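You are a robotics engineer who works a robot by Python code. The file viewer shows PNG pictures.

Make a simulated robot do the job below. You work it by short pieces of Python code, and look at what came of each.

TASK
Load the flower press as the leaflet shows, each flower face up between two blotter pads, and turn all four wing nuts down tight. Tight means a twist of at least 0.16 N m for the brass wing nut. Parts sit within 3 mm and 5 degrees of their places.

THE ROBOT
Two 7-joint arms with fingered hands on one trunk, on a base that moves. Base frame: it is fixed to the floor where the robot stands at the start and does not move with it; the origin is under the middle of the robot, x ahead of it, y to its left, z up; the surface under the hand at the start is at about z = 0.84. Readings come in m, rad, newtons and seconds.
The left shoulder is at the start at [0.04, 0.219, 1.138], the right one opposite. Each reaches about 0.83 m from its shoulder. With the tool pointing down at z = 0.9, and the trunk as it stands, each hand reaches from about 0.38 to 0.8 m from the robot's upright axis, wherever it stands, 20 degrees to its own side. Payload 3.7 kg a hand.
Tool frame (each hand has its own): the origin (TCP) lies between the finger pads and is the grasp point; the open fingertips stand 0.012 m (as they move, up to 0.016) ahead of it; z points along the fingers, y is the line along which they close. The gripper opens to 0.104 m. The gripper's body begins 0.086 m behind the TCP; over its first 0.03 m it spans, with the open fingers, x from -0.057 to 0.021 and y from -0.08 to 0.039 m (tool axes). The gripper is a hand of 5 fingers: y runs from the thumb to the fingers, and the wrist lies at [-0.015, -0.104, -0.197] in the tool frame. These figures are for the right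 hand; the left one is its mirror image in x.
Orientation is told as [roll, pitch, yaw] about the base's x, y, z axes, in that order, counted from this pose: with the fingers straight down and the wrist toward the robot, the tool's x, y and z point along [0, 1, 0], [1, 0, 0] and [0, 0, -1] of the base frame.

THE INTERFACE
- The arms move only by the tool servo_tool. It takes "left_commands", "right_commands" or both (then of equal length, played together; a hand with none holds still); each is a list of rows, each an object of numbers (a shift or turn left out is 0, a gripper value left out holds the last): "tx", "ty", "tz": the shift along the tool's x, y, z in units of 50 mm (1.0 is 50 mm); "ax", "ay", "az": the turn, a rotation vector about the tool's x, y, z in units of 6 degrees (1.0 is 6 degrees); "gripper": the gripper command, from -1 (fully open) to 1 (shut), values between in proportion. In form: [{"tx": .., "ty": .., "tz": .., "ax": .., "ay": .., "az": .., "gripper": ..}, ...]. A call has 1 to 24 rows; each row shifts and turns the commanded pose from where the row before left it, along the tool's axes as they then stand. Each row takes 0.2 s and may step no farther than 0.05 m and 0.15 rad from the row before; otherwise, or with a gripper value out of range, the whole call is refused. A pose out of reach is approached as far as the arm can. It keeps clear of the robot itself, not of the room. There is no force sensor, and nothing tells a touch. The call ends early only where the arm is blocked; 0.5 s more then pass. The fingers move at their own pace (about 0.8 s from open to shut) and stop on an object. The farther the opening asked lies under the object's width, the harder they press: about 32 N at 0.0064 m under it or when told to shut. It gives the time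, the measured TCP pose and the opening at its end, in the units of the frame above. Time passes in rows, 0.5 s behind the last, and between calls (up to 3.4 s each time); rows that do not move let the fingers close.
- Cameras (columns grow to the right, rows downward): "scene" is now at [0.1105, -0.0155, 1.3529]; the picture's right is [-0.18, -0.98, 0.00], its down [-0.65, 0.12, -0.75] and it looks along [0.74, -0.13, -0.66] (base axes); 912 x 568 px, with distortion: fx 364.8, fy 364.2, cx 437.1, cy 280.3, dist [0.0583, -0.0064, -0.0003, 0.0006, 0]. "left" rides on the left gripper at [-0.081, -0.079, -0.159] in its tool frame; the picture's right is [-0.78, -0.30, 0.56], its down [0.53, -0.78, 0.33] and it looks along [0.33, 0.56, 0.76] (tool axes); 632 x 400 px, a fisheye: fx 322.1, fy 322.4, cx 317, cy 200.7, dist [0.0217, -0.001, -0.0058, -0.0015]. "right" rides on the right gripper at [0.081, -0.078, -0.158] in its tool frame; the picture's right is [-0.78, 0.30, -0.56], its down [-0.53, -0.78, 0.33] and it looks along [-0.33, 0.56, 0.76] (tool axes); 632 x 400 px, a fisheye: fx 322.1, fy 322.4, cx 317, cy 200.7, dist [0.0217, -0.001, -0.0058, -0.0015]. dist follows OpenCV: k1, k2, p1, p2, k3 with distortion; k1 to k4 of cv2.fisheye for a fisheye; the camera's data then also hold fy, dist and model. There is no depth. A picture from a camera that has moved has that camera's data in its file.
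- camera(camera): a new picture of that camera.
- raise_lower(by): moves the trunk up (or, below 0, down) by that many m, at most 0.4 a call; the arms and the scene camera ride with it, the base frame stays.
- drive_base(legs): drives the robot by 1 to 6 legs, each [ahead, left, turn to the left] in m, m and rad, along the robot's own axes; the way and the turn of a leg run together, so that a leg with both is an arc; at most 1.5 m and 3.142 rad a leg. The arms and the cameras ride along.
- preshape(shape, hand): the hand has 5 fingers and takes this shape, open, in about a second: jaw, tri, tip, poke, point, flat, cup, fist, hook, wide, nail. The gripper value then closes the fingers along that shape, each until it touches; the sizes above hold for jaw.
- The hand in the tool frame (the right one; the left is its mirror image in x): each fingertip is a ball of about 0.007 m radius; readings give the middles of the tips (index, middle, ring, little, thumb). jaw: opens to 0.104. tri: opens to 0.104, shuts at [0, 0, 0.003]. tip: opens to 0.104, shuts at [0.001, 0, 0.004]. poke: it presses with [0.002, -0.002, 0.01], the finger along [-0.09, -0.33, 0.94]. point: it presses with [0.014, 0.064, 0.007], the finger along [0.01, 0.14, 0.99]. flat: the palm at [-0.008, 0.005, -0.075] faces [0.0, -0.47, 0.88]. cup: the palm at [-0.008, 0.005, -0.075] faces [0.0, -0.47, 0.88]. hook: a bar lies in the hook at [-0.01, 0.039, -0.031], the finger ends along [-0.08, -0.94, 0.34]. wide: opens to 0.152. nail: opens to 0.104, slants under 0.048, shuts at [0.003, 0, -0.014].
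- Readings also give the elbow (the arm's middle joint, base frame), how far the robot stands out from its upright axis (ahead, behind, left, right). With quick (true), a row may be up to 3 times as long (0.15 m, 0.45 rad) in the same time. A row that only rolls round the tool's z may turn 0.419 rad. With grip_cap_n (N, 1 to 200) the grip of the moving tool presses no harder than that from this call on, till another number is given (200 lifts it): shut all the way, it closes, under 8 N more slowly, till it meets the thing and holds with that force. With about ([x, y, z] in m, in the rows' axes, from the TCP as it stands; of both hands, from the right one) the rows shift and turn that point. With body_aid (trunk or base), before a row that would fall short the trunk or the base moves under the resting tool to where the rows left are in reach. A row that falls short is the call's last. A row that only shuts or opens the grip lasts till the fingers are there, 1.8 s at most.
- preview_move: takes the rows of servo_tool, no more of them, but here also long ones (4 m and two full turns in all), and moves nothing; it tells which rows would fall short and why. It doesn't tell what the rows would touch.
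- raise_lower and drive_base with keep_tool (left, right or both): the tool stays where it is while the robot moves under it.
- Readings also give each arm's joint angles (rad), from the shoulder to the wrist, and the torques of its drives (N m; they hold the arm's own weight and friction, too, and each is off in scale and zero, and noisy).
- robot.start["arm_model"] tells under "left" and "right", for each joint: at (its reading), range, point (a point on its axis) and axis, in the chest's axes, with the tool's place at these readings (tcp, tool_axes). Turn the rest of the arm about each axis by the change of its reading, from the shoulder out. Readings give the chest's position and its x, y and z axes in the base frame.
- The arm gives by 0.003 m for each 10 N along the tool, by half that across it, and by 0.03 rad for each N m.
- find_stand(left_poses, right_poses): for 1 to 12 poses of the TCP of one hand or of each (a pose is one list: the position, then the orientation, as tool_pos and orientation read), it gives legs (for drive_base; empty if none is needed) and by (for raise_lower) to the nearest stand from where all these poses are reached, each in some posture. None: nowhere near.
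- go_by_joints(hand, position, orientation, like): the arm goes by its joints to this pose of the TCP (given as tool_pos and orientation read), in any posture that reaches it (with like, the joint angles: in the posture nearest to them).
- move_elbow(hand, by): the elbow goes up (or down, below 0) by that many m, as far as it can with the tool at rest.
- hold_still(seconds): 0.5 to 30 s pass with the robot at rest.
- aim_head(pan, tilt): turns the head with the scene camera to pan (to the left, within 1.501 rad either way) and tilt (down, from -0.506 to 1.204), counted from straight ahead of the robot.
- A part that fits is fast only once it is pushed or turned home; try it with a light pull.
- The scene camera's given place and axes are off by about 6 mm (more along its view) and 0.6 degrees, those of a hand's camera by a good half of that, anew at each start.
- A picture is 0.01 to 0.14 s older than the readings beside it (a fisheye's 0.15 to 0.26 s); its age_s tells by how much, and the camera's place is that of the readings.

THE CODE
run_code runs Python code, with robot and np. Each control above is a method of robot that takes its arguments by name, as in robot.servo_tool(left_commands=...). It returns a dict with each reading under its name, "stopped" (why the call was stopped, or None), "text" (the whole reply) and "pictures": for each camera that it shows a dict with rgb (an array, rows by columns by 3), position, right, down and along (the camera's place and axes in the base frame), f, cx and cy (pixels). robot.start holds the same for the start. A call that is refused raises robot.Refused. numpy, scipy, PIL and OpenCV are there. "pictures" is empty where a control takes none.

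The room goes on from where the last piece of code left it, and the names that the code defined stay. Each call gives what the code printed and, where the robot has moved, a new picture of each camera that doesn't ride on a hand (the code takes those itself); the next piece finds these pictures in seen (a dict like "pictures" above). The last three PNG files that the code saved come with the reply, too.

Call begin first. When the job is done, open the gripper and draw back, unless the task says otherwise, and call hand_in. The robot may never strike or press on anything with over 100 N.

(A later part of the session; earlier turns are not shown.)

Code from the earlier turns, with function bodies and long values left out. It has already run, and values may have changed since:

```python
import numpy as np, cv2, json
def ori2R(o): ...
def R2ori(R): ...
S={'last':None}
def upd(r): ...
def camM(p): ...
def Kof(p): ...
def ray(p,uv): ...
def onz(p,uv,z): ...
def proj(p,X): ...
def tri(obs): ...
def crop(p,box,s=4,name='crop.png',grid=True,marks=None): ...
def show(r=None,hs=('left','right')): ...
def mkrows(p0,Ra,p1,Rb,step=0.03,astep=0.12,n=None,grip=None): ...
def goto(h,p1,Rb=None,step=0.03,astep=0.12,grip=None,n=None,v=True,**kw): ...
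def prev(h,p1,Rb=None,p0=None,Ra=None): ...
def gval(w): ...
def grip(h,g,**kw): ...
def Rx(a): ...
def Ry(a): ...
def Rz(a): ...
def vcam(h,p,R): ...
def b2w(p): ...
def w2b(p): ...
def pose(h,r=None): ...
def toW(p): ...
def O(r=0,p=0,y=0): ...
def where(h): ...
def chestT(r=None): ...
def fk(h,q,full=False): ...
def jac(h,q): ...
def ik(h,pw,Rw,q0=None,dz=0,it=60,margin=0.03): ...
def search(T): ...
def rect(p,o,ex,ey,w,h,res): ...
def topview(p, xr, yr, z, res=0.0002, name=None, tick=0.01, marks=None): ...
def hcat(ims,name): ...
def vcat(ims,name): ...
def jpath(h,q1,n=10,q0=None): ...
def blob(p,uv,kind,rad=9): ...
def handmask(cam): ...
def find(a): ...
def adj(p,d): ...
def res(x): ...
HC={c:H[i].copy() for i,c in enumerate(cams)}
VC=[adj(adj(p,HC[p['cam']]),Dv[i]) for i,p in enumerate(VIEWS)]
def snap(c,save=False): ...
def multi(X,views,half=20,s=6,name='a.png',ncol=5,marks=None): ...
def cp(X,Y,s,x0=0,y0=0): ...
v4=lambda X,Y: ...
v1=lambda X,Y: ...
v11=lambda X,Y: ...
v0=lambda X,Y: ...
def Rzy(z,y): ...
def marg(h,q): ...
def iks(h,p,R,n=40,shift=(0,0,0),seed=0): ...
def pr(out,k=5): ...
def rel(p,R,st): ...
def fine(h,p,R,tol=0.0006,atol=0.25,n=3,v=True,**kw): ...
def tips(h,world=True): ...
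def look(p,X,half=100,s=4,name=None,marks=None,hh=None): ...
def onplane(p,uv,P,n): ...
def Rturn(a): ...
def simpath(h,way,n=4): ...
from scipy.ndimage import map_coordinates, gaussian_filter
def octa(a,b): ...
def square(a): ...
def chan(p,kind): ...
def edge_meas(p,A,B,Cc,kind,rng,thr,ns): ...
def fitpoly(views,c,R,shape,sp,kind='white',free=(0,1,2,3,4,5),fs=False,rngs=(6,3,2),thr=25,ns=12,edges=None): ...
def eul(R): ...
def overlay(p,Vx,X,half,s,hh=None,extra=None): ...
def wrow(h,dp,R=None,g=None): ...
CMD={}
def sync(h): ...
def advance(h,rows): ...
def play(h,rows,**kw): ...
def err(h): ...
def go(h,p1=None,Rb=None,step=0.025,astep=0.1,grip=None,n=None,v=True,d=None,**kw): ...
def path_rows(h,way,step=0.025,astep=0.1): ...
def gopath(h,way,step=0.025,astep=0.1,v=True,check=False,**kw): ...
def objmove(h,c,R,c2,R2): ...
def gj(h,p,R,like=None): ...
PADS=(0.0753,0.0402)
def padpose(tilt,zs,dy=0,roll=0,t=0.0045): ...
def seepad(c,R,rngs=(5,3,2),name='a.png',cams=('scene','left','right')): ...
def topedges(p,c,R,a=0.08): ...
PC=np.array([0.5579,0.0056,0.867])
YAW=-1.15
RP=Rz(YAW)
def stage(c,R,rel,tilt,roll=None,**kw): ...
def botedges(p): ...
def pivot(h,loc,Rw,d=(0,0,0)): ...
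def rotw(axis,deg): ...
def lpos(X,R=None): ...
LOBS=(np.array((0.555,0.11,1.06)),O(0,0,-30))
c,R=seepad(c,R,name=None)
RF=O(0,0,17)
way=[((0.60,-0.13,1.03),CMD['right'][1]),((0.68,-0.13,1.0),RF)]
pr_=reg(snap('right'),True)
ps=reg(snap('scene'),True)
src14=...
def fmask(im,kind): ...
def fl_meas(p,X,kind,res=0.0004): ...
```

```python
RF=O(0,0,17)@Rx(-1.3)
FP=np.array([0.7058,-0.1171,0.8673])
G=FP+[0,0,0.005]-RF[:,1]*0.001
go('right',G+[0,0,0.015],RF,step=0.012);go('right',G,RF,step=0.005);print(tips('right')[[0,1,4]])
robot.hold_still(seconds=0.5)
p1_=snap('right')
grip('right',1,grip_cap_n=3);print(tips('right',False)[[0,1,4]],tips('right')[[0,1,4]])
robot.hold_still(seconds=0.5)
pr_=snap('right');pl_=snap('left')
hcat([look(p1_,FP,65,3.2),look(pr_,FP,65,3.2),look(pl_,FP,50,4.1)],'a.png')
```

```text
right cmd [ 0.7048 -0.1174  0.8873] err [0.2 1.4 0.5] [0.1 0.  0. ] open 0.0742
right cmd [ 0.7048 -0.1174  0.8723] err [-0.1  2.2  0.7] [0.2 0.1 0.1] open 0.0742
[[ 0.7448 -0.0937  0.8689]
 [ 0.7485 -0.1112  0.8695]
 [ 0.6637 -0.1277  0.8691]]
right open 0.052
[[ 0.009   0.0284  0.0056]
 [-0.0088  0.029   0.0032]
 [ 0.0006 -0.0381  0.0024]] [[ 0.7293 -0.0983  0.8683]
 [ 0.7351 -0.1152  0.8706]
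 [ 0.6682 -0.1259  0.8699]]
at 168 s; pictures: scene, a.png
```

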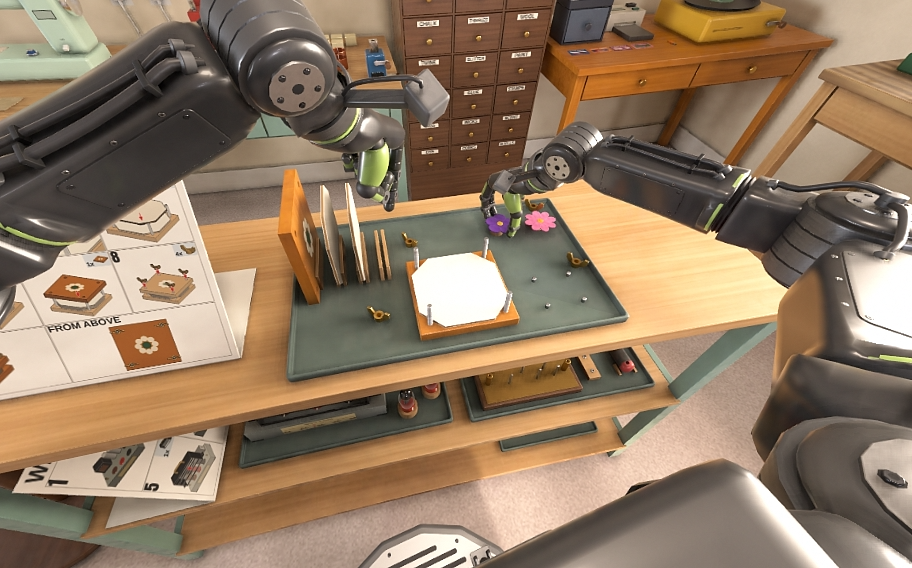

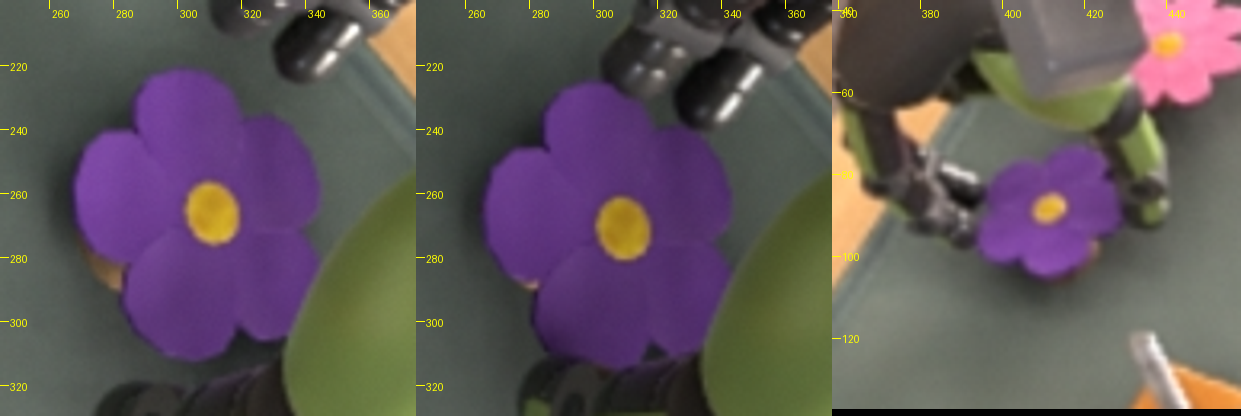

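```python
src15=r'''
def seefl(X,kind,name='a.png',cams=('scene','left','right'),v=False):
    robot.hold_still(seconds=0.5)
    vs=[reg(snap(k),v) for k in cams];obs=[]
    for p in vs:
        b=blob(p,proj(p,X),'yellow',{'scene':9,'left':15,'right':22}[p['cam']])
        if b is not None: obs.append((p,b))
    Y,e=tri(obs) if len(obs)>1 else (onz(obs[0][0],obs[0][1],X[2]),None)
    print(kind,'rel',(RP.T@(Y-PC)*1000).round(1),e,'yaw',[round(fl_meas(p,Y-[0,0,0.0006],kind)[1],1) for p in vs])
    if name: hcat([look(p,Y,{'scene':35,'left':50,'right':70}[p['cam']],{'scene':6,'left':4.2,'right':3}[p['cam']],marks=[np.r_[PC[:2],Y[2]]]) for p in vs],name)
    S['vs']=vs
    return Y
'''
open('lib.py','a').write(src15); exec(src15)
FLW0=dict(FLW);FLW.pop('purple')
go('right',d=(0,0,0.016),step=0.004)
pr_=snap('right');print(S['last']['right_opening'],blob(pr_,(309,271),'yellow',20))
off=FP-RF[:,1]*0.004-G
go('right',d=(0,0,0.065),step=0.012)
go('right',np.r_[PC[:2],0.945]-off,step=0.015)
Y=seefl(CMD['right'][0]+off,'purple')
```

```text
right cmd [ 0.7048 -0.1174  0.8883] err [ 0.8  1.  -1.6] [0.1 0.1 0.1] open 0.0489
0.0489 [309.5524 269.8703]
right cmd [ 0.7048 -0.1174  0.9533] err [-0.9  1.7 -1.1] [0.1 0.  0.1] open 0.0489
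right cmd [0.5608 0.0065 0.9501] err [-0.5  3.4 -0.5] [0.1 0.  0.1] open 0.0278
Traceback (most recent call last):
  File "code48", line 22, in <module>
    Y=seefl(CMD['right'][0]+off,'purple')
IndexError: list index out of range
at 175 s; pictures: scene
```

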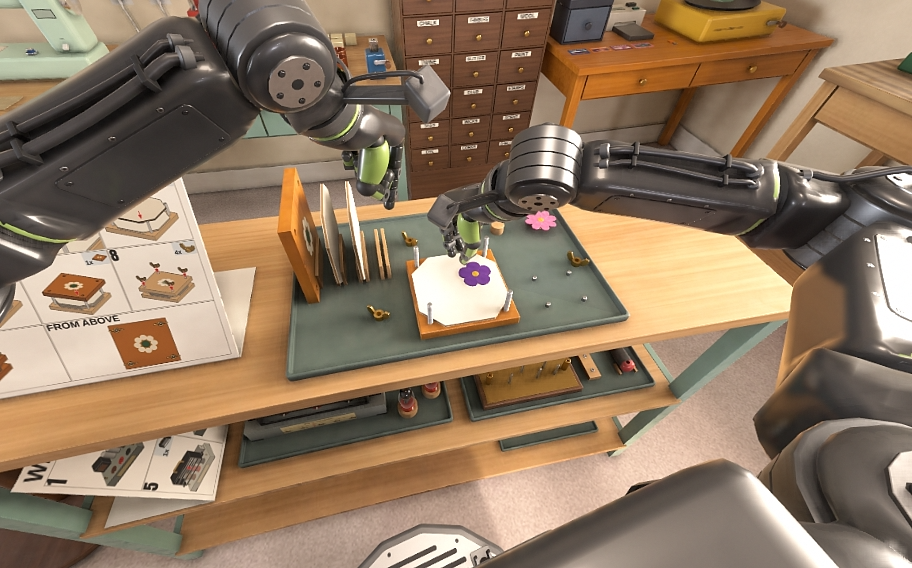

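```python
play('right',[{'gripper':gval(0.072)},{},{},{}])
ps=reg(snap('scene'))
Y=onz(ps,(475,272.5),0.876);print(Y)
Y=seefl(Y,'purple')
vs=S['vs']
c,R,_,info=fitpoly(vs,PC+[0,0,0.006],RP,octa,PADS,rngs=(4,2));print((RP.T@(c-PC)*1000).round(1),eul(RP.T@R),info)
hcat([topview(p,(0.47,0.65),(-0.085,0.095),0.8755,0.0003) for p in vs[1:]],'b.png')
```

```text
[ 0.5757 -0.0275  0.876 ]
purple rel [ 15.9 -32.7  12.1] [array([-0.6,  0.4]), array([1.3, 0.7])] yaw [np.float64(23.8), np.float64(2.8), np.float64(17.9)]
[-0.8  0.1  6.2] [-0.05  0.26 -0.19] ([87, 56, 80], 0.13)
at 177 s; pictures: scene, a.png, b.png
```

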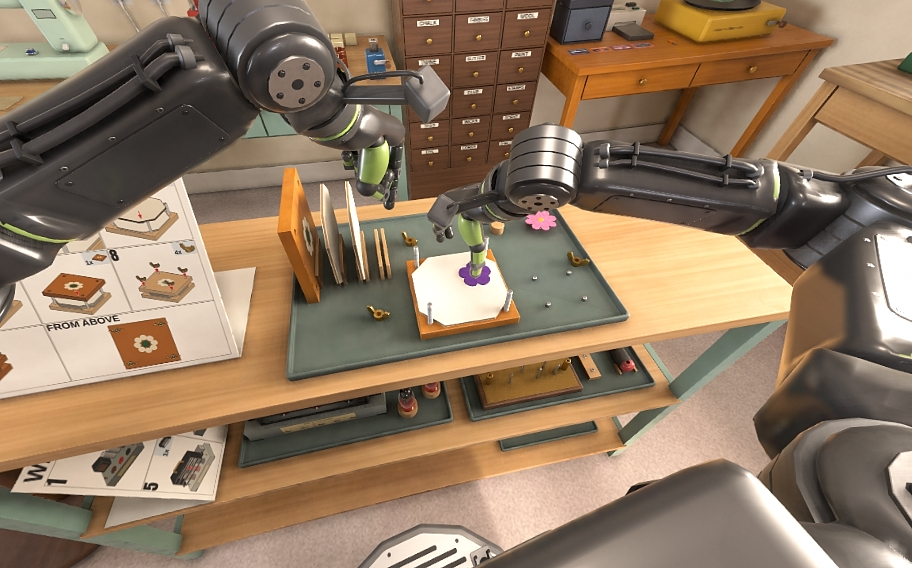

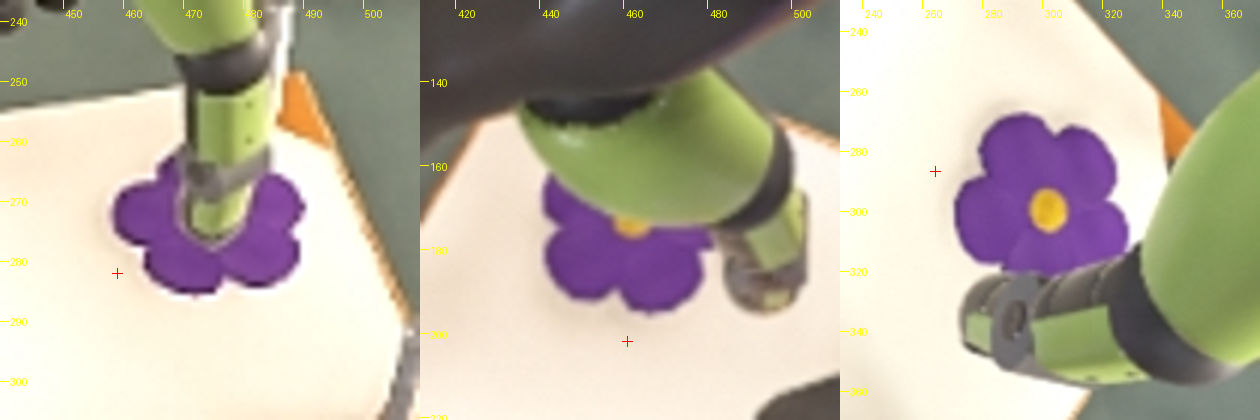

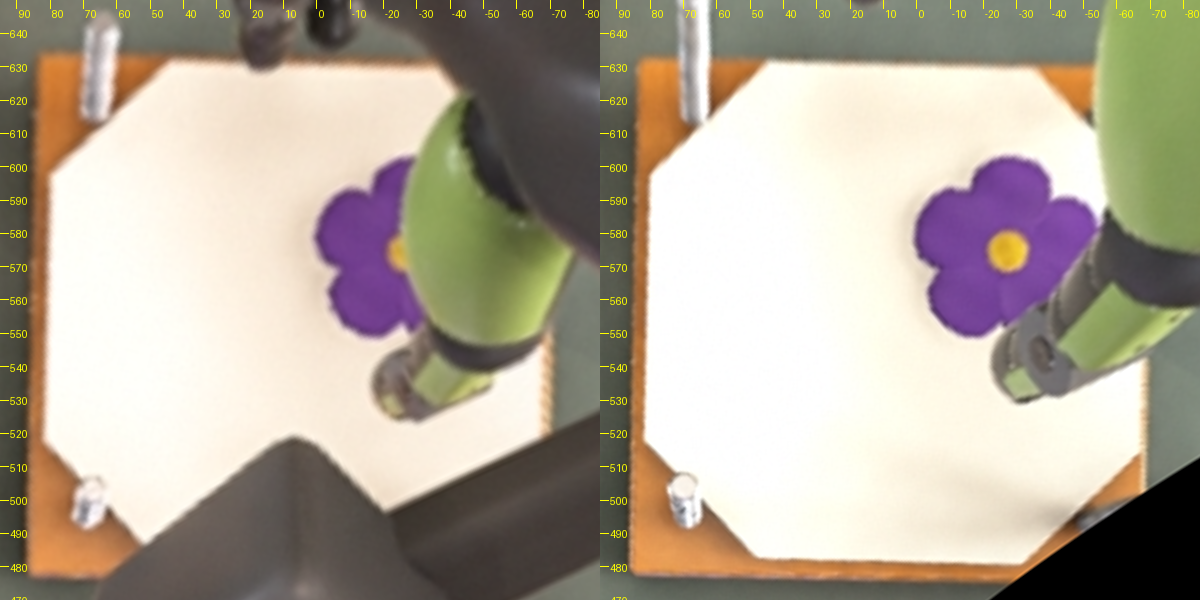

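```python
RS=O(0,0,85)@Rx(-2.3)
gopath('right',[((0.60,-0.09,0.97),RS,gval(0.018))],check=True)
play('right',[{},{}]);print(tips('right',False)[[0,1,4]],S['last']['right_opening'])
Y=seefl(np.array([0.574,-0.027,0.876]),'purple')
for z in (0.873,0.874,0.875,0.876,0.877):
    m=[fl_meas(p,np.r_[Y[:2],z],'purple') for p in S['vs']];print(z,[(a[0].round(4).tolist(),round(a[1],1),round(a[2],4)) for a in m])
```

```text
right cmd [ 0.6  -0.09  0.97] err [-0.1  0.3 -1.4] [ 0.7  0.1 -0.1] open 0.0178
[[ 0.0096  0.0153  0.0046]
 [-0.0089  0.0159  0.004 ]
 [ 0.0001 -0.017   0.0027]] 0.0178
purple rel [ 18.  -32.8   7.5] [array([0.1, 0.1]), array([-0.3, -0. ]), array([-0.1, -0.1])] yaw [np.float64(15.4), np.float64(15.4), np.float64(15.3)]
0.873 [([0.5762, -0.0278], np.float64(15.4), np.float64(0.0266)), ([0.5752, -0.028], np.float64(15.4), np.float64(0.0265)), ([0.5756, -0.0271], np.float64(15.3), np.float64(0.0268))]
0.874 [([0.5753, -0.0275], np.float64(15.4), np.float64(0.0266)), ([0.5748, -0.0277], np.float64(15.4), np.float64(0.0264)), ([0.5754, -0.0277], np.float64(15.4), np.float64(0.0267))]
0.875 [([0.5745, -0.0272], np.float64(15.4), np.float64(0.0265)), ([0.5744, -0.0274], np.float64(15.4), np.float64(0.0264)), ([0.5751, -0.0282], np.float64(15.4), np.float64(0.0266))]
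0.876 [([0.5737, -0.0268], np.float64(15.4), np.float64(0.0265)), ([0.5741, -0.0271], np.float64(15.4), np.float64(0.0263)), ([0.5749, -0.0287], np.float64(15.3), np.float64(0.0265))]
0.877 [([0.5728, -0.0265], np.float64(15.4), np.float64(0.0264)), ([0.5737, -0.0267], np.float64(15.4), np.float64(0.0262)), ([0.5746, -0.0293], np.float64(15.4), np.float64(0.0264))]
at 181 s; pictures: scene, a.png
```

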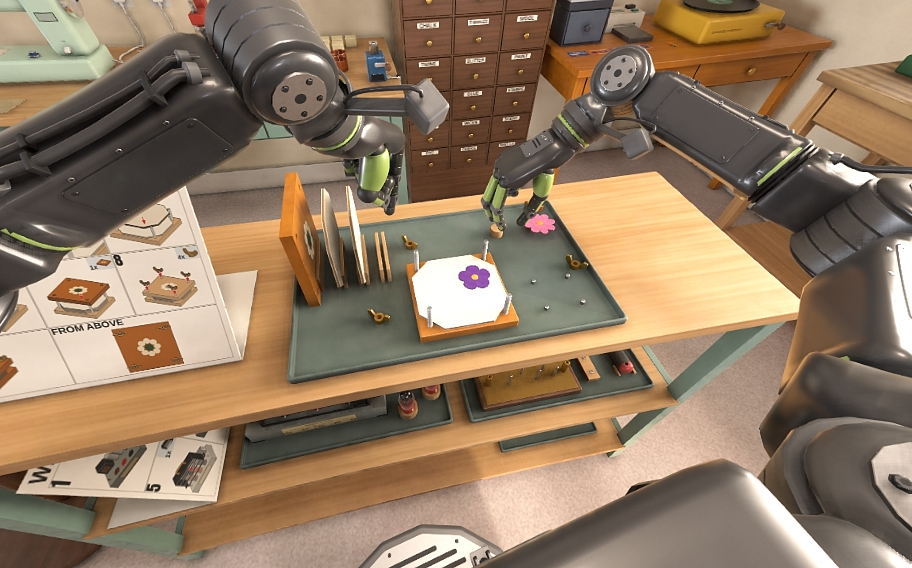

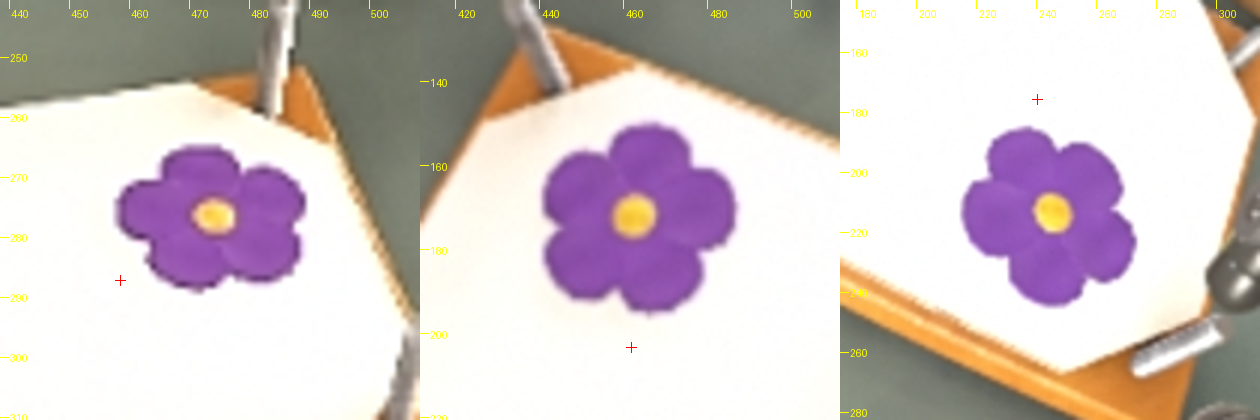

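```python
go('right',np.r_[Y[:2],0.92],RS,step=0.015);go('right',np.r_[Y[:2],0.8855],RS,step=0.007)
print(tips('right')[[0,1,4]])
Y0=Y.copy();Y=seefl(Y,'purple',name=None)
dv=np.r_[PC[:2]-Y0[:2],0];dv/=np.linalg.norm(dv)
go('right',d=dv*0.004,n=2);print(tips('right')[[0,1,4]])
Y=seefl(Y,'purple')
```

```text
right cmd [ 0.5753 -0.0275  0.92  ] err [ 0.8  3.3 -1.3] [ 0.4  0.3 -0.3] open 0.0178
right cmd [ 0.5753 -0.0275  0.8855] err [0.5 2.2 2.4] [ 0.3  0.1 -0.4] open 0.0179
[[ 0.5677 -0.009   0.884 ]
 [ 0.5862 -0.0102  0.8846]
 [ 0.5741 -0.0421  0.8844]]
purple rel [ 17.9 -31.6   8.3] [array([ 0.1, -0. ]), array([-0. ,  0.2]), array([0. , 0.1])] yaw [np.float64(32.0), np.float64(0.2), np.float64(23.4)]
right cmd [ 0.5734 -0.024   0.8855] err [1.1 1.9 2.2] [ 0.3  0.1 -0.2] open 0.0192
[[ 0.5664 -0.0057  0.8838]
 [ 0.5849 -0.0068  0.8844]
 [ 0.5734 -0.0394  0.8838]]
purple rel [ 17.  -30.1   8.6] [array([ 0.2, -0.1]), array([-0.1,  0.2]), array([-0.1,  0. ])] yaw [np.float64(14.9), np.float64(-2.2), np.float64(22.4)]
at 186 s; pictures: scene, a.png
```

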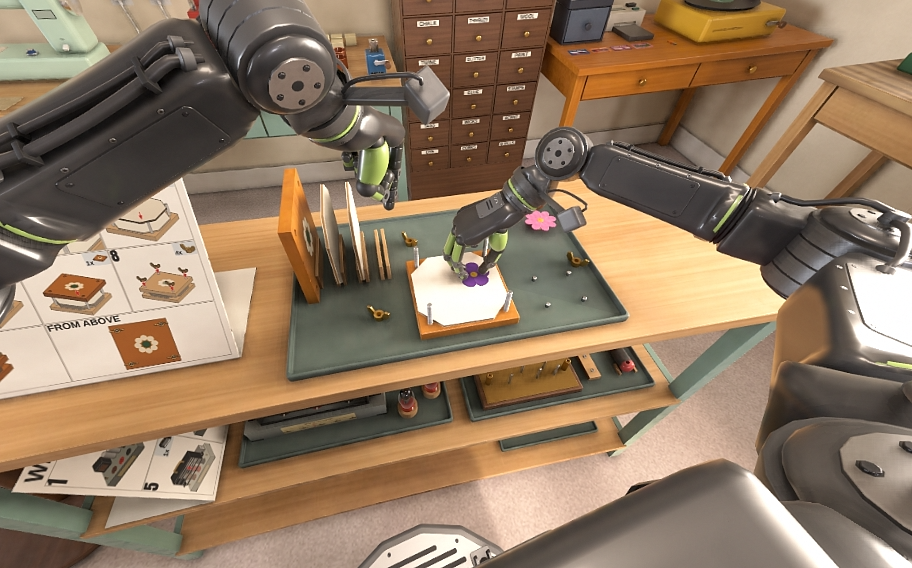

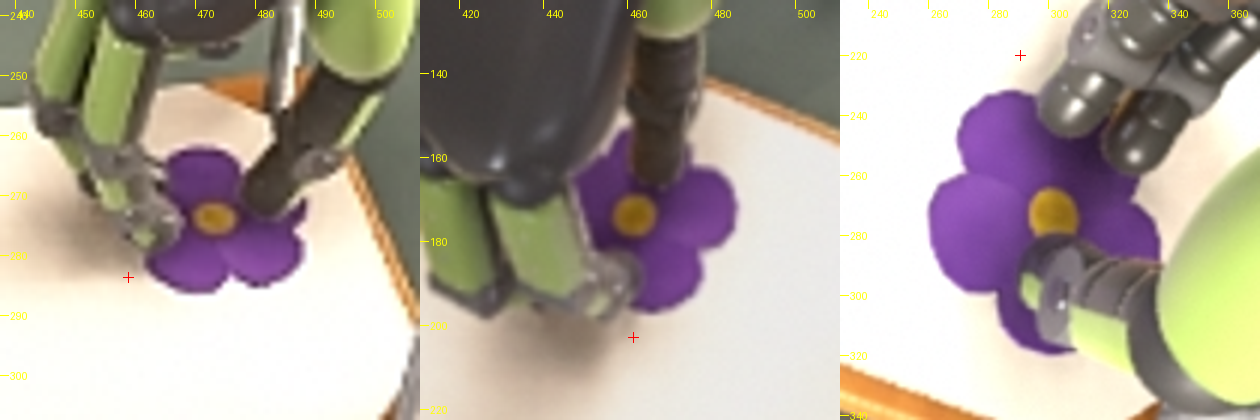

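```python
def padfrom(vs,z=0.006,c0=None):
    c,R,_,info=fitpoly(vs,PC+[0,0,z] if c0 is None else c0,RP,octa,PADS,rngs=(5,3,2),free=(0,1,2,5));print('pad',(RP.T@(c-PC)*1000).round(1),eul(RP.T@R)[2],info);return c,R
padfrom(S['vs'])
print(S['last']['right_joint torques'],tips('right',False)[[0,1,4]].ravel())
for i in range(4):
    go('right',d=(0,0,0.001),n=1);print(S['last']['right_joint torques'],tips('right',False)[[0,1,4]].ravel())
Y=seefl(Y,'purple',name=None);padfrom(S['vs'])
```

```text
pad [-0.3  1.2  6.1] -0.68 ([84, 75, 68], 0.28)
[10.66, 0.43, 4.29, 2.31, 0.54, 0.15, 0.09] [ 0.0096  0.0153  0.0046 -0.0089  0.0159  0.004  -0.0004 -0.0176  0.0031]
right cmd [ 0.5734 -0.024   0.8865] err [0.4 2.  2.2] [ 0.4  0.2 -0.3] open 0.0177
[11.74, 1.15, 5.24, 2.11, 0.45, 0.12, 0.07] [ 0.0096  0.0153  0.0046 -0.0089  0.0159  0.004  -0.0005 -0.0157  0.0037]
right cmd [ 0.5734 -0.024   0.8875] err [0.4 1.9 1.3] [ 0.4  0.2 -0.2] open 0.017
[11.56, 1.37, 5.68, 1.86, 0.43, 0.27, 0.05] [ 0.0096  0.0153  0.0046 -0.0089  0.0159  0.004   0.0006 -0.0163  0.003 ]
right cmd [ 0.5734 -0.024   0.8885] err [0.2 2.  0.2] [ 0.4  0.2 -0.2] open 0.0185
[13.24, 1.81, 6.47, 1.27, 0.65, 0.18, -0.04] [ 0.0096  0.0153  0.0046 -0.0089  0.0159  0.004   0.0003 -0.0173  0.0033]
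right cmd [ 0.5734 -0.024   0.8895] err [-0.7  2.1 -1. ] [ 0.4  0.2 -0.2] open 0.0191
[13.36, 1.63, 6.71, 1.87, 0.79, 0.39, 0.02] [ 0.0096  0.0153  0.0046 -0.0089  0.0159  0.004  -0.0006 -0.0177  0.0028]
purple rel [ 15.1 -29.2   8.9] [array([0., 0.]), array([-0. ,  0.1]), array([ 0.2, -0. ])] yaw [np.float64(15.0), np.float64(0.0), np.float64(22.6)]
pad [-0.5  1.4  6.2] -0.77 ([83, 75, 67], 0.27)
at 189 s; pictures: scene
```

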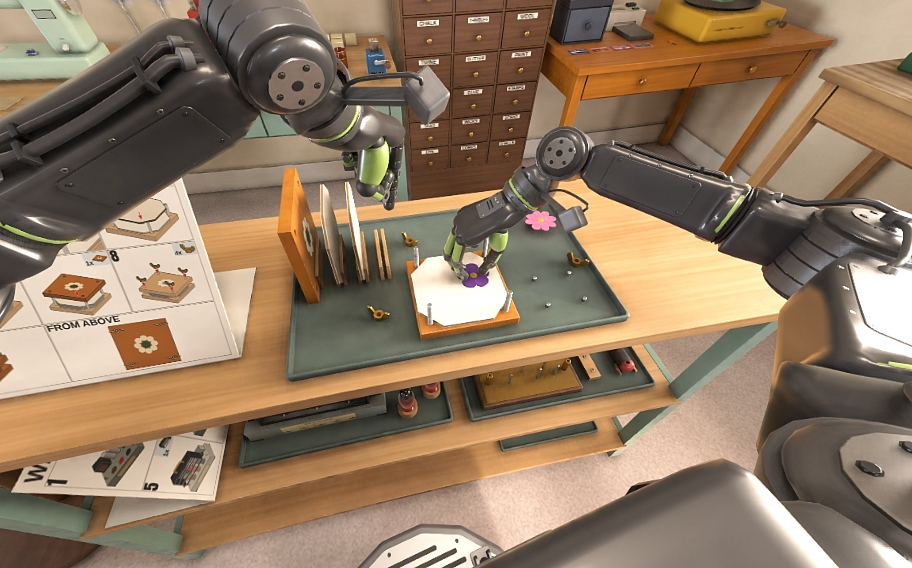

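```python
go('right',d=(0,0,-0.0018),n=1);print(S['last']['right_joint torques'])
def slide(Y,Yt,dyaw,n):
    p,R=CMD['right'];D=Rz(dyaw);p1=np.r_[Yt[:2],Y[2]]+D@(p-Y)
    go('right',p1,D@R,n=n);print(S['last']['right_joint torques'])
Yt=Y+(np.r_[PC[:2],Y[2]]-Y)*0.4
slide(Y,Yt,-6,7)
Y=seefl(Yt,'purple');padfrom(S['vs']);print('want',(RP.T@(Yt-PC)*1000).round(1))
```

```text
right cmd [ 0.5734 -0.024   0.8877] err [-0.3  2.1  0.3] [ 0.4  0.2 -0.3] open 0.0182
[13.14, 0.43, 5.92, 1.29, 0.51, 0.22, 0.05]
right cmd [ 0.5676 -0.0123  0.8877] err [1.  2.3 0.7] [-0.1  0.1  0.1] open 0.018
[11.09, 0.11, 4.89, 1.79, 0.43, 0.18, 0.06]
purple rel [ 11.1 -22.2  10.8] [array([-0.1, -0.2]), array([0.6, 0.7]), array([0.7, 0.8])] yaw [np.float64(13.3), np.float64(-27.4), np.float64(26.4)]
pad [-0.5  2.6  6. ] -1.28 ([84, 72, 72], 0.2)
want [  9.  -17.5   8.9]
at 192 s; pictures: scene, a.png
```

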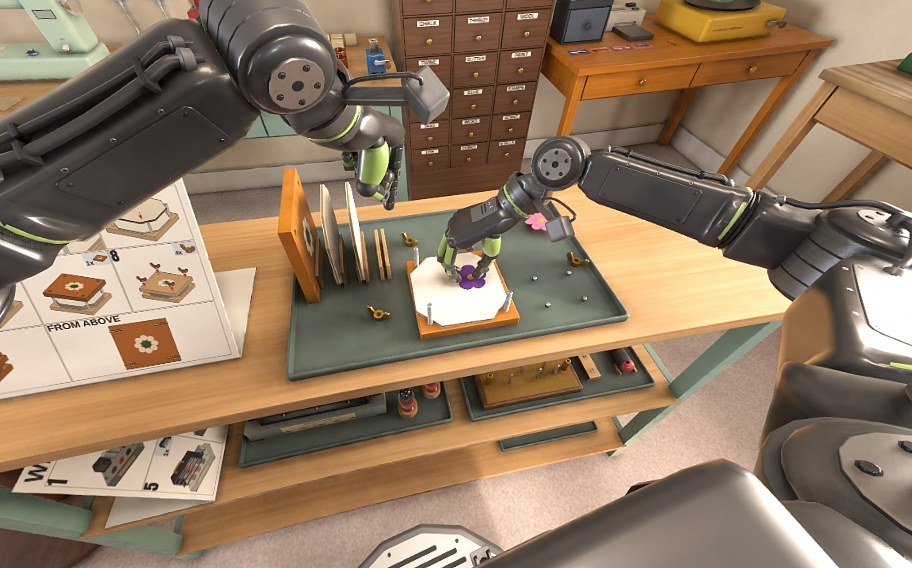

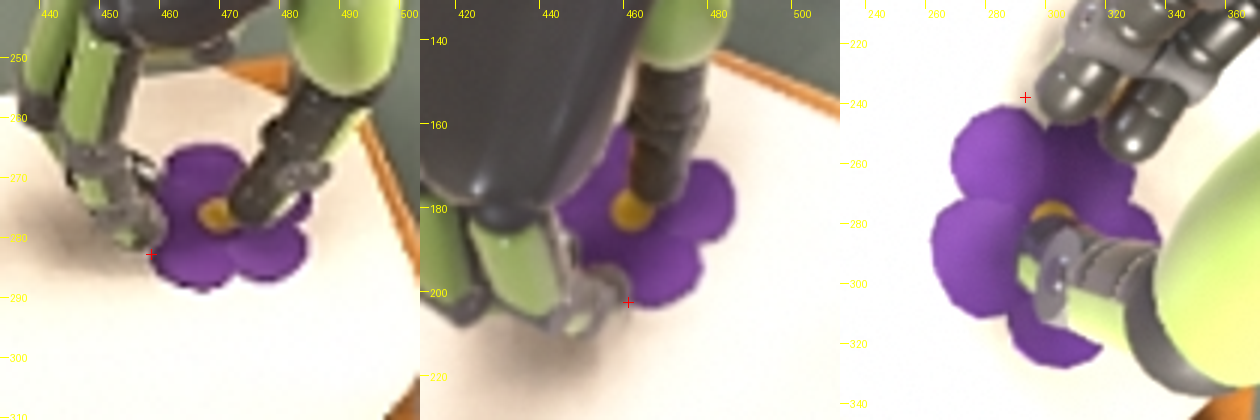

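```python
go('right',d=(0,0,0.012),step=0.006)
go('right',(0.58,-0.06,0.95),O(0,0,66)@Rx(-1.3),grip=gval(0.066))
play('right',[{},{}]);print(tips('right',False)[[0,1,4]].ravel(),S['last']['right_opening'])
Y=seefl(Y-[0,0,0.002],'purple');padfrom(S['vs'])
```

```text
right cmd [ 0.5676 -0.0123  0.8997] err [ 0.6  1.3 -2.6] [0.2 0.2 0.1] open 0.0192
right cmd [ 0.58 -0.06  0.95] err [ 2.3  1.1 -2.4] [ 0.2  0.3 -0.3] open 0.0649
[ 0.0091  0.0404  0.0037 -0.0094  0.0398  0.0044  0.0001 -0.0416  0.0034] 0.0649
purple rel [ 12.5 -23.4   8.1] [array([ 0.1, -0.1]), array([-0.2, -0. ]), array([-0.4,  0. ])] yaw [np.float64(16.4), np.float64(15.8), np.float64(15.7)]
pad [-0.8  3.2  6.2] -1.45 ([96, 92, 94], 0.21)
at 195 s; pictures: scene, a.png
```

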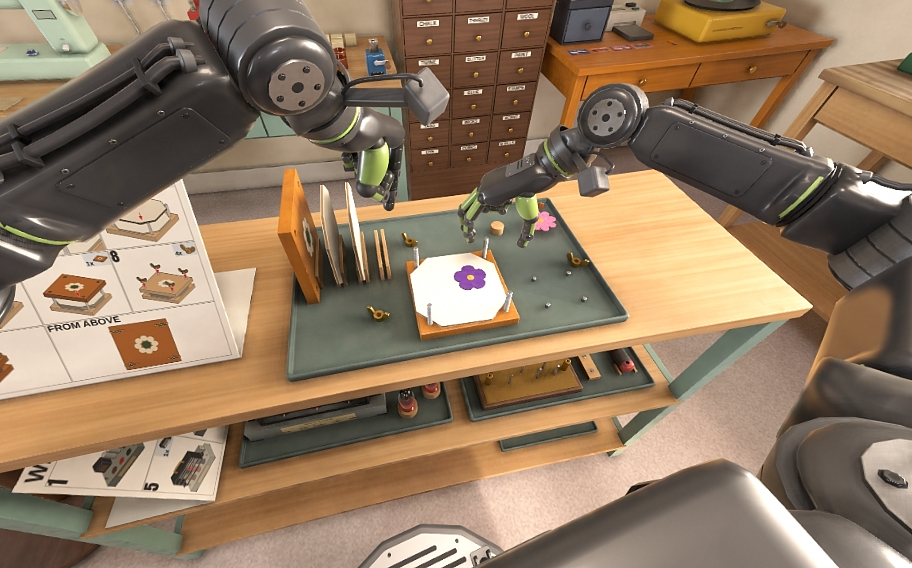

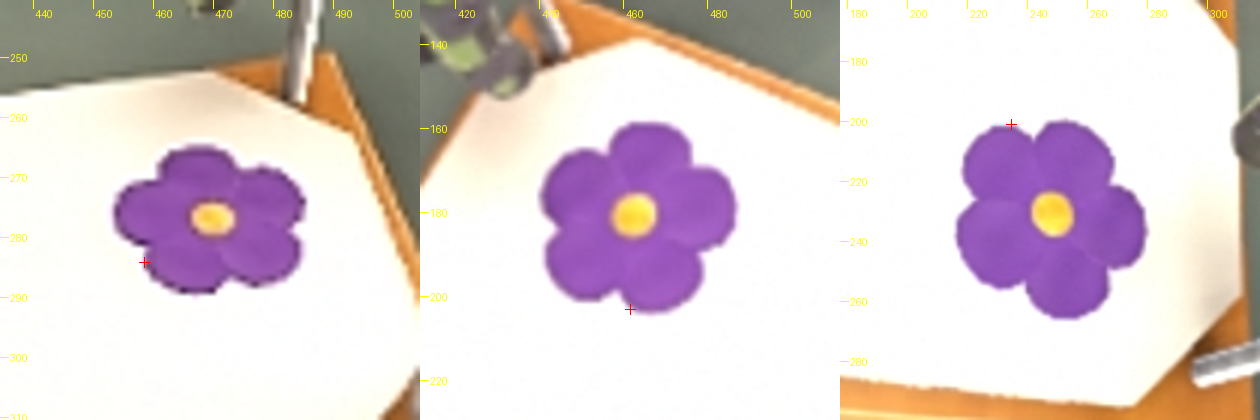

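```python
src16=r'''
def vtool(p):
    # tool pose implied by the registered hand camera
    raw=adj(p['raw'],HC[p['cam']]);pt,Rt=p['tool']
    D=camM(p)@camM(raw).T
    return p['position']+D@(pt-raw['position']),D@Rt
def tq(h): return np.array(S['last'][h+'_joint torques'])
def wrench(h,dt):
    J,_,_,_=jac(h,S['last'][h+'_joint angles']);c,C=chestT()
    sg=np.array([.35,.35,.25,.25,.08,.08,.04])
    f=np.linalg.lstsq(J[:3].T/sg[:,None],-dt/sg,rcond=None)[0]
    return C@f
'''
open('lib.py','a').write(src16); exec(src16)
RS=O(0,0,68.5)@Rx(-0.6)
go('right',np.r_[Y[:2],0.905],RS,step=0.012)
robot.hold_still(seconds=0.5);pr_=reg(snap('right'),True);pv,Rv=vtool(pr_);print(pv,pose('right')[0],pv-CMD['right'][0],Y)
dxy=Y-pv;dxy[2]=0
go('right',CMD['right'][0]+dxy-[0,0,0.012],step=0.005);t0=tq('right')
for i in range(7):
    go('right',d=(0,0,-0.001),n=1,v=False);print(CMD['right'][0][2].round(4),pose('right')[0][2],tq('right'),wrench('right',tq('right')-t0).round(1))
    if wrench('right',tq('right')-t0)[2]>3: break
robot.hold_still(seconds=0.5);pr_=reg(snap('right'),True);pl_=snap('left');ps=snap('scene');print(vtool(pr_)[0])
hcat([look(ps,Y,35,6),look(pl_,Y,50,4.2),look(pr_,Y,70,3)],'a.png')
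```

```text
right cmd [ 0.57  -0.018  0.905] err [0.4 3.4 0.5] [ 0.3  0.1 -0. ] open 0.0649
reg right [ 0.1  1.2  0.2 -0.7 -2.3 -2.2] 35 0 0.48
[ 0.5705 -0.0158  0.9048] [ 0.5704 -0.0146  0.9055] [ 0.0006  0.0022 -0.0002] [ 0.57   -0.018   0.8751]
right cmd [ 0.5694 -0.0203  0.893 ] err [-0.4  1.7 -1.9] [ 0.3  0.1 -0. ] open 0.0649
0.892 0.8909 [12.12  0.81  6.62  1.22  0.42  0.6   0.06] [-0.2 -0.9  1.3]
0.891 0.8895 [12.34  0.77  6.73  1.32  0.36  0.6   0.02] [-0.3 -0.7  1.1]
0.89 0.8891 [12.22  0.74  6.75  1.48  0.39  0.59 -0.03] [-0.3 -0.8  1.2]
0.889 0.887 [12.03  1.09  6.36  1.93  0.4   0.62  0.08] [ 0.1 -1.2  1.5]
0.888 0.8851 [13.    0.98  7.05  1.53  0.58  0.43 -0.06] [ 0.9  0.2 -0.7]
0.887 0.8857 [12.38  0.72  6.16  1.41  0.32  0.37  0.03] [ 0.3 -0.3  1.7]
0.886 0.8861 [11.44  1.65  6.58  2.11  0.51  0.46  0.01] [ 0.9 -0.4  1. ]
reg right [ 0.2  0.1  0.4  0.9 -0.9 -1.1] 33 0 0.29
[ 0.5707 -0.0193  0.8858]
at 202 s; pictures: scene, a.png
```

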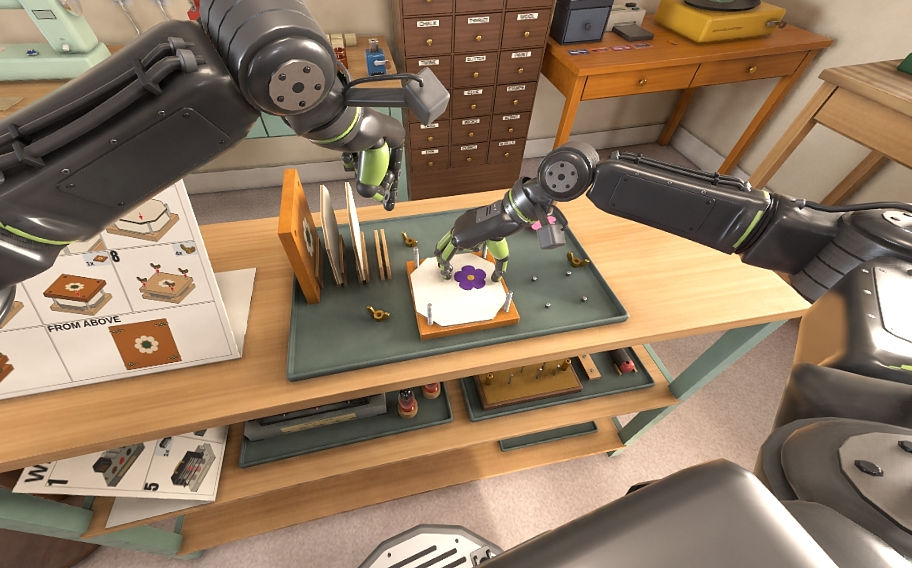

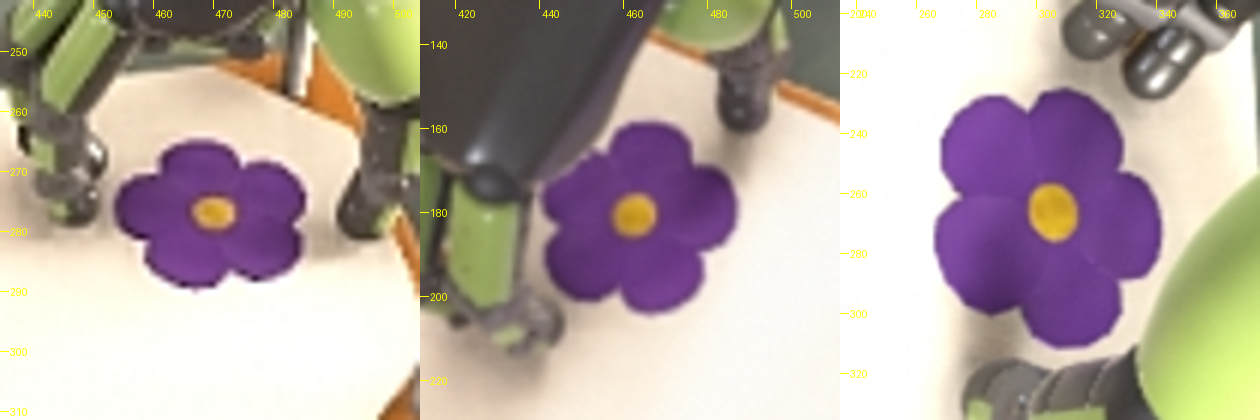

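```python
go('right',d=(0,0,0.002),n=1)
grip('right',gval(0.040),grip_cap_n=2);play('right',[{}]);print(tips('right',False)[[0,1,4]].ravel(),S['last']['right_opening'],pose('right')[0],tq('right'))
Y=seefl(Y,'purple');padfrom(S['vs']);print(vtool(S['vs'][2])[0])
```

```text
right cmd [ 0.5694 -0.0203  0.888 ] err [-0.4  2.3 -1.9] [ 0.3  0.1 -0. ] open 0.0662
right open 0.0376
[ 0.009   0.0255  0.0043 -0.0092  0.0257  0.0051  0.0003 -0.0268  0.0032] 0.0367 [ 0.5691 -0.0178  0.8866] [12.29  1.66  6.56  1.54  0.38  0.41  0.04]
purple rel [ 11.  -25.4   8.2] [array([ 0.1, -0.1]), array([0. , 0.2]), array([0.1, 0.1])] yaw [np.float64(19.7), np.float64(18.8), np.float64(17.3)]
pad [-1.4  2.6  6.3] -1.24 ([86, 69, 68], 0.24)
[ 0.5692 -0.0179  0.8858]
at 205 s; pictures: scene, a.png
```

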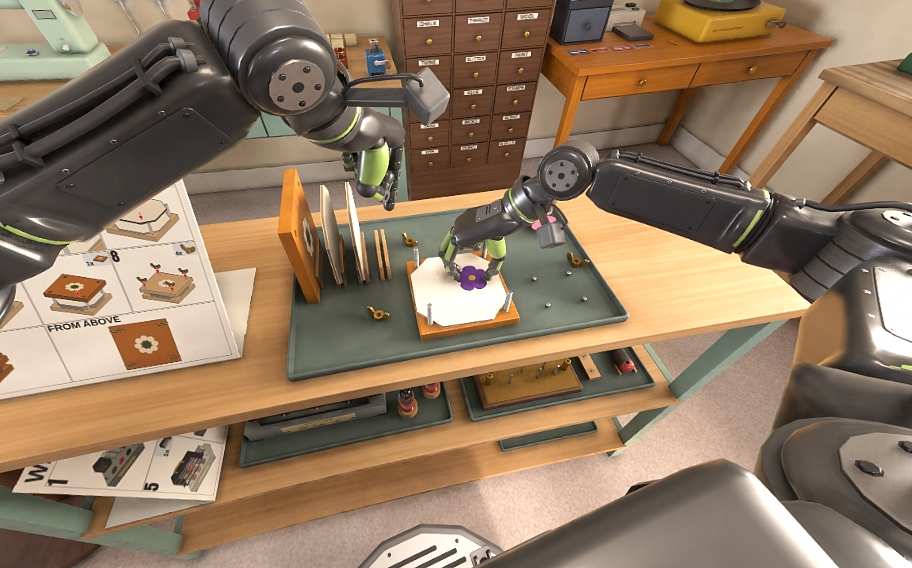

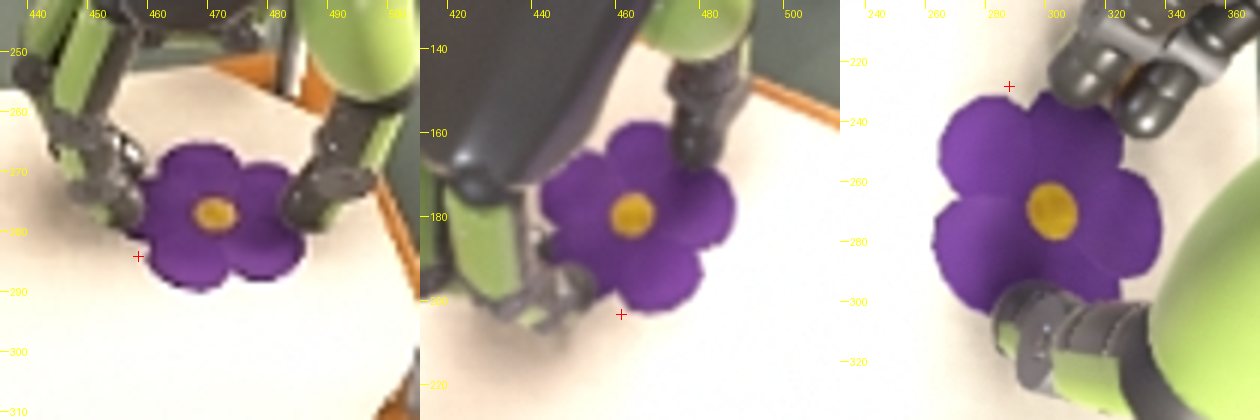

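```python
Yt=Y+(np.r_[PC[:2],Y[2]]-Y)*0.35
slide(Y,Yt,-6,6)
Y=seefl(Yt,'purple');padfrom(S['vs']);print('want',(RP.T@(Yt-PC)*1000).round(1),vtool(S['vs'][2])[0])
```

```text
right cmd [ 0.5657 -0.0114  0.888 ] err [1.3 2.2 0.1] [ 0.2 -0.1 -0.1] open 0.0379
[11.73, 0.94, 6.44, 1.92, 0.36, 0.65, -0.01]
purple rel [  8.9 -17.2   8. ] [array([0.1, 0.1]), array([0.1, 0.2]), array([ 0.8, -0. ])] yaw [np.float64(13.9), np.float64(14.3), np.float64(12.6)]
pad [-2.1  2.9  6.6] -1.24 ([86, 66, 67], 0.3)
want [  7.2 -16.5   8.2] [ 0.5661 -0.01    0.8873]
at 207 s; pictures: scene, a.png
```

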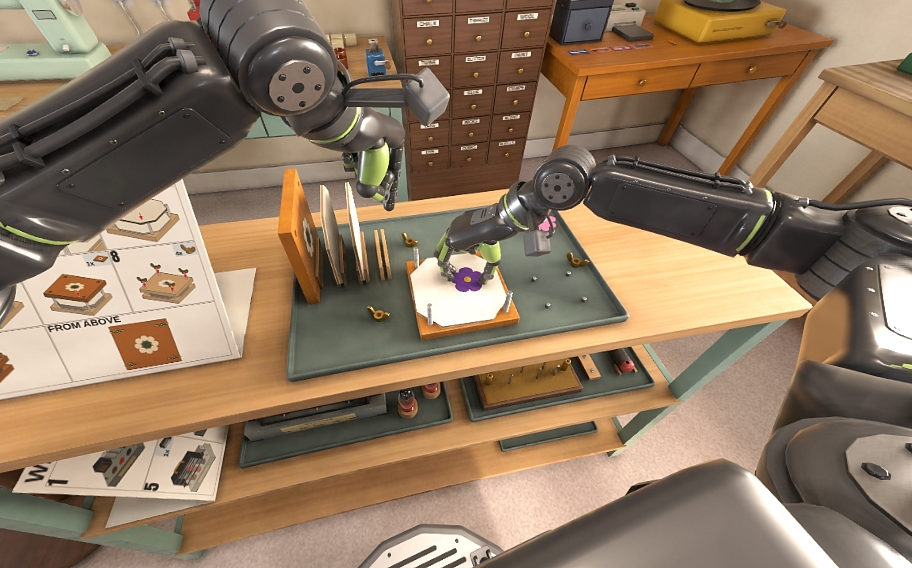

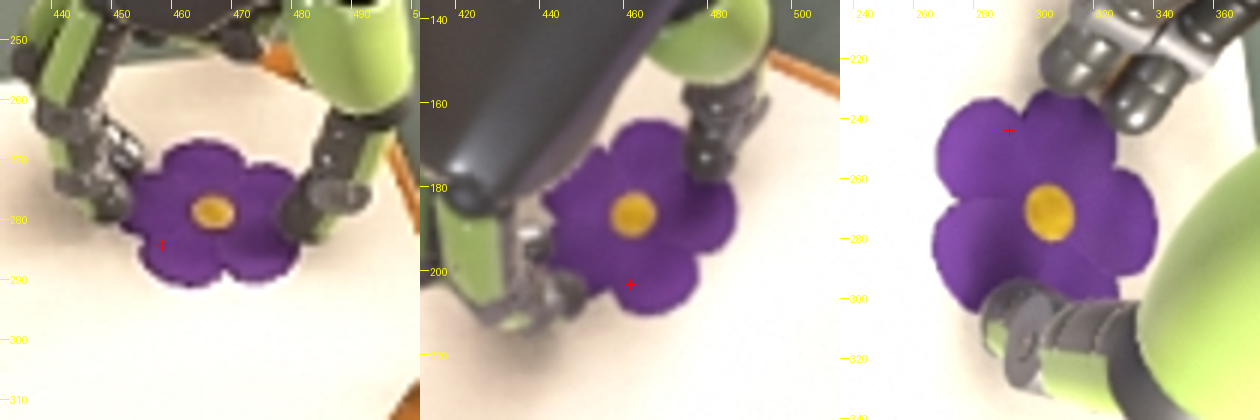

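```python
tg=PC+RP@np.array([-0.002,0.0029,0])
Yt=Y+(np.r_[tg[:2],Y[2]]-Y)*0.7
slide(Y,Yt,-10,9)
Y=seefl(Yt,'purple',name=None);cpad,Rpad=padfrom(S['vs']);print('want',(RP.T@(Yt-PC)*1000).round(1),vtool(S['vs'][2])[0])
Yt=np.r_[cpad[:2],Y[2]]
slide(Y,Yt,-4.5,5)
Y=seefl(Yt,'purple');cpad,Rpad=padfrom(S['vs']);print('want',(RP.T@(Yt-PC)*1000).round(1),vtool(S['vs'][2])[0])
```

```text
right cmd [0.5584 0.003  0.888 ] err [-1.2  2.9 -0.6] [0.5 0.  0.2] open 0.0379
[11.62, 0.82, 6.39, 1.67, 0.17, 0.52, 0.02]
purple rel [  7.7 -10.8   7.1] [array([0. , 0.4]), array([0.3, 0.4]), array([1.9, 0. ])] yaw [np.float64(11.8), np.float64(13.1), np.float64(7.5)]
pad [-1.3  2.9  6.3] -1.37 ([81, 65, 58], 0.27)
want [ 1.3 -3.1  8. ] [0.5542 0.0053 0.8855]
right cmd [0.5503 0.0174 0.888 ] err [-0.   2.4  0.5] [ 0.2 -0.   0.1] open 0.0379
[11.69, 0.3, 6.33, 2.05, -0.07, 0.58, 0.01]
Traceback (most recent call last):
  File "code58", line 8, in <module>
    Y=seefl(Yt,'purple');cpad,Rpad=padfrom(S['vs']);print('want',(RP.T@(Yt-PC)*1000).round(1),vtool(S['vs'][2])[0])
IndexError: list index out of range
at 212 s; pictures: scene
```

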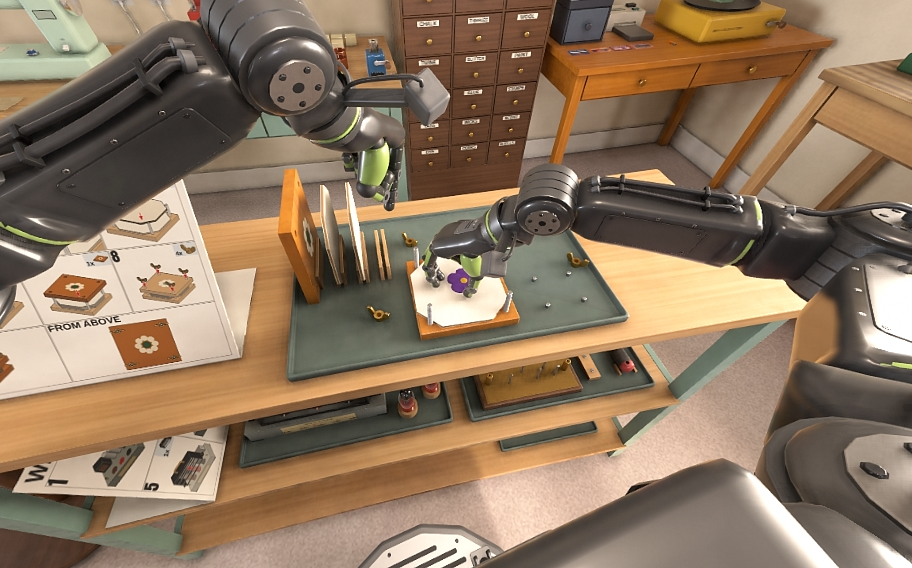

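```python
print(tips('right')[[0,1,4]])
go('right',d=(0,0,0.012),step=0.006)
go('right',(0.585,-0.06,0.95),O(0,0,66)@Rx(-1.3),grip=gval(0.066))
ps=reg(snap('scene'))
def findyellow(p,X,rad=30):
    u=proj(p,X).astype(int);w=p['rgb'][u[1]-rad:u[1]+rad,u[0]-rad:u[0]+rad].astype(float)
    pu=cv2.dilate((w[...,2]-w[...,1]>25).astype(np.uint8),np.ones((7,7)))
    s=gaussian_filter((w[...,1]-w[...,2]),1.5)*pu;j=np.unravel_index(np.argmax(s),s.shape)
    return onz(p,(u[0]-rad+j[1],u[1]-rad+j[0]),X[2])
Y=findyellow(ps,PC+[0,0,0.008])
Y=seefl(Y,'purple');cpad,Rpad=padfrom(S['vs'])
```

```text
[[ 0.5612  0.0464  0.8842]
 [ 0.5749  0.0329  0.8847]
 [ 0.5316 -0.001   0.8842]]
right cmd [0.5503 0.0174 0.9   ] err [2.4 1.1 0.5] [ 0.3 -0.1  0.1] open 0.0379
right cmd [ 0.585 -0.06   0.95 ] err [ 1.6  0.8 -3.7] [ 0.4  0.1 -0.3] open 0.0659
purple rel [  8.2 -10.2   8.2] [array([ 0., -0.]), array([-0.2, -0. ]), array([-0.2, -0.1])] yaw [np.float64(9.6), np.float64(9.7), np.float64(9.6)]
pad [-1.   2.9  6. ] -1.24 ([96, 95, 92], 0.2)
at 214 s; pictures: scene, a.png
```

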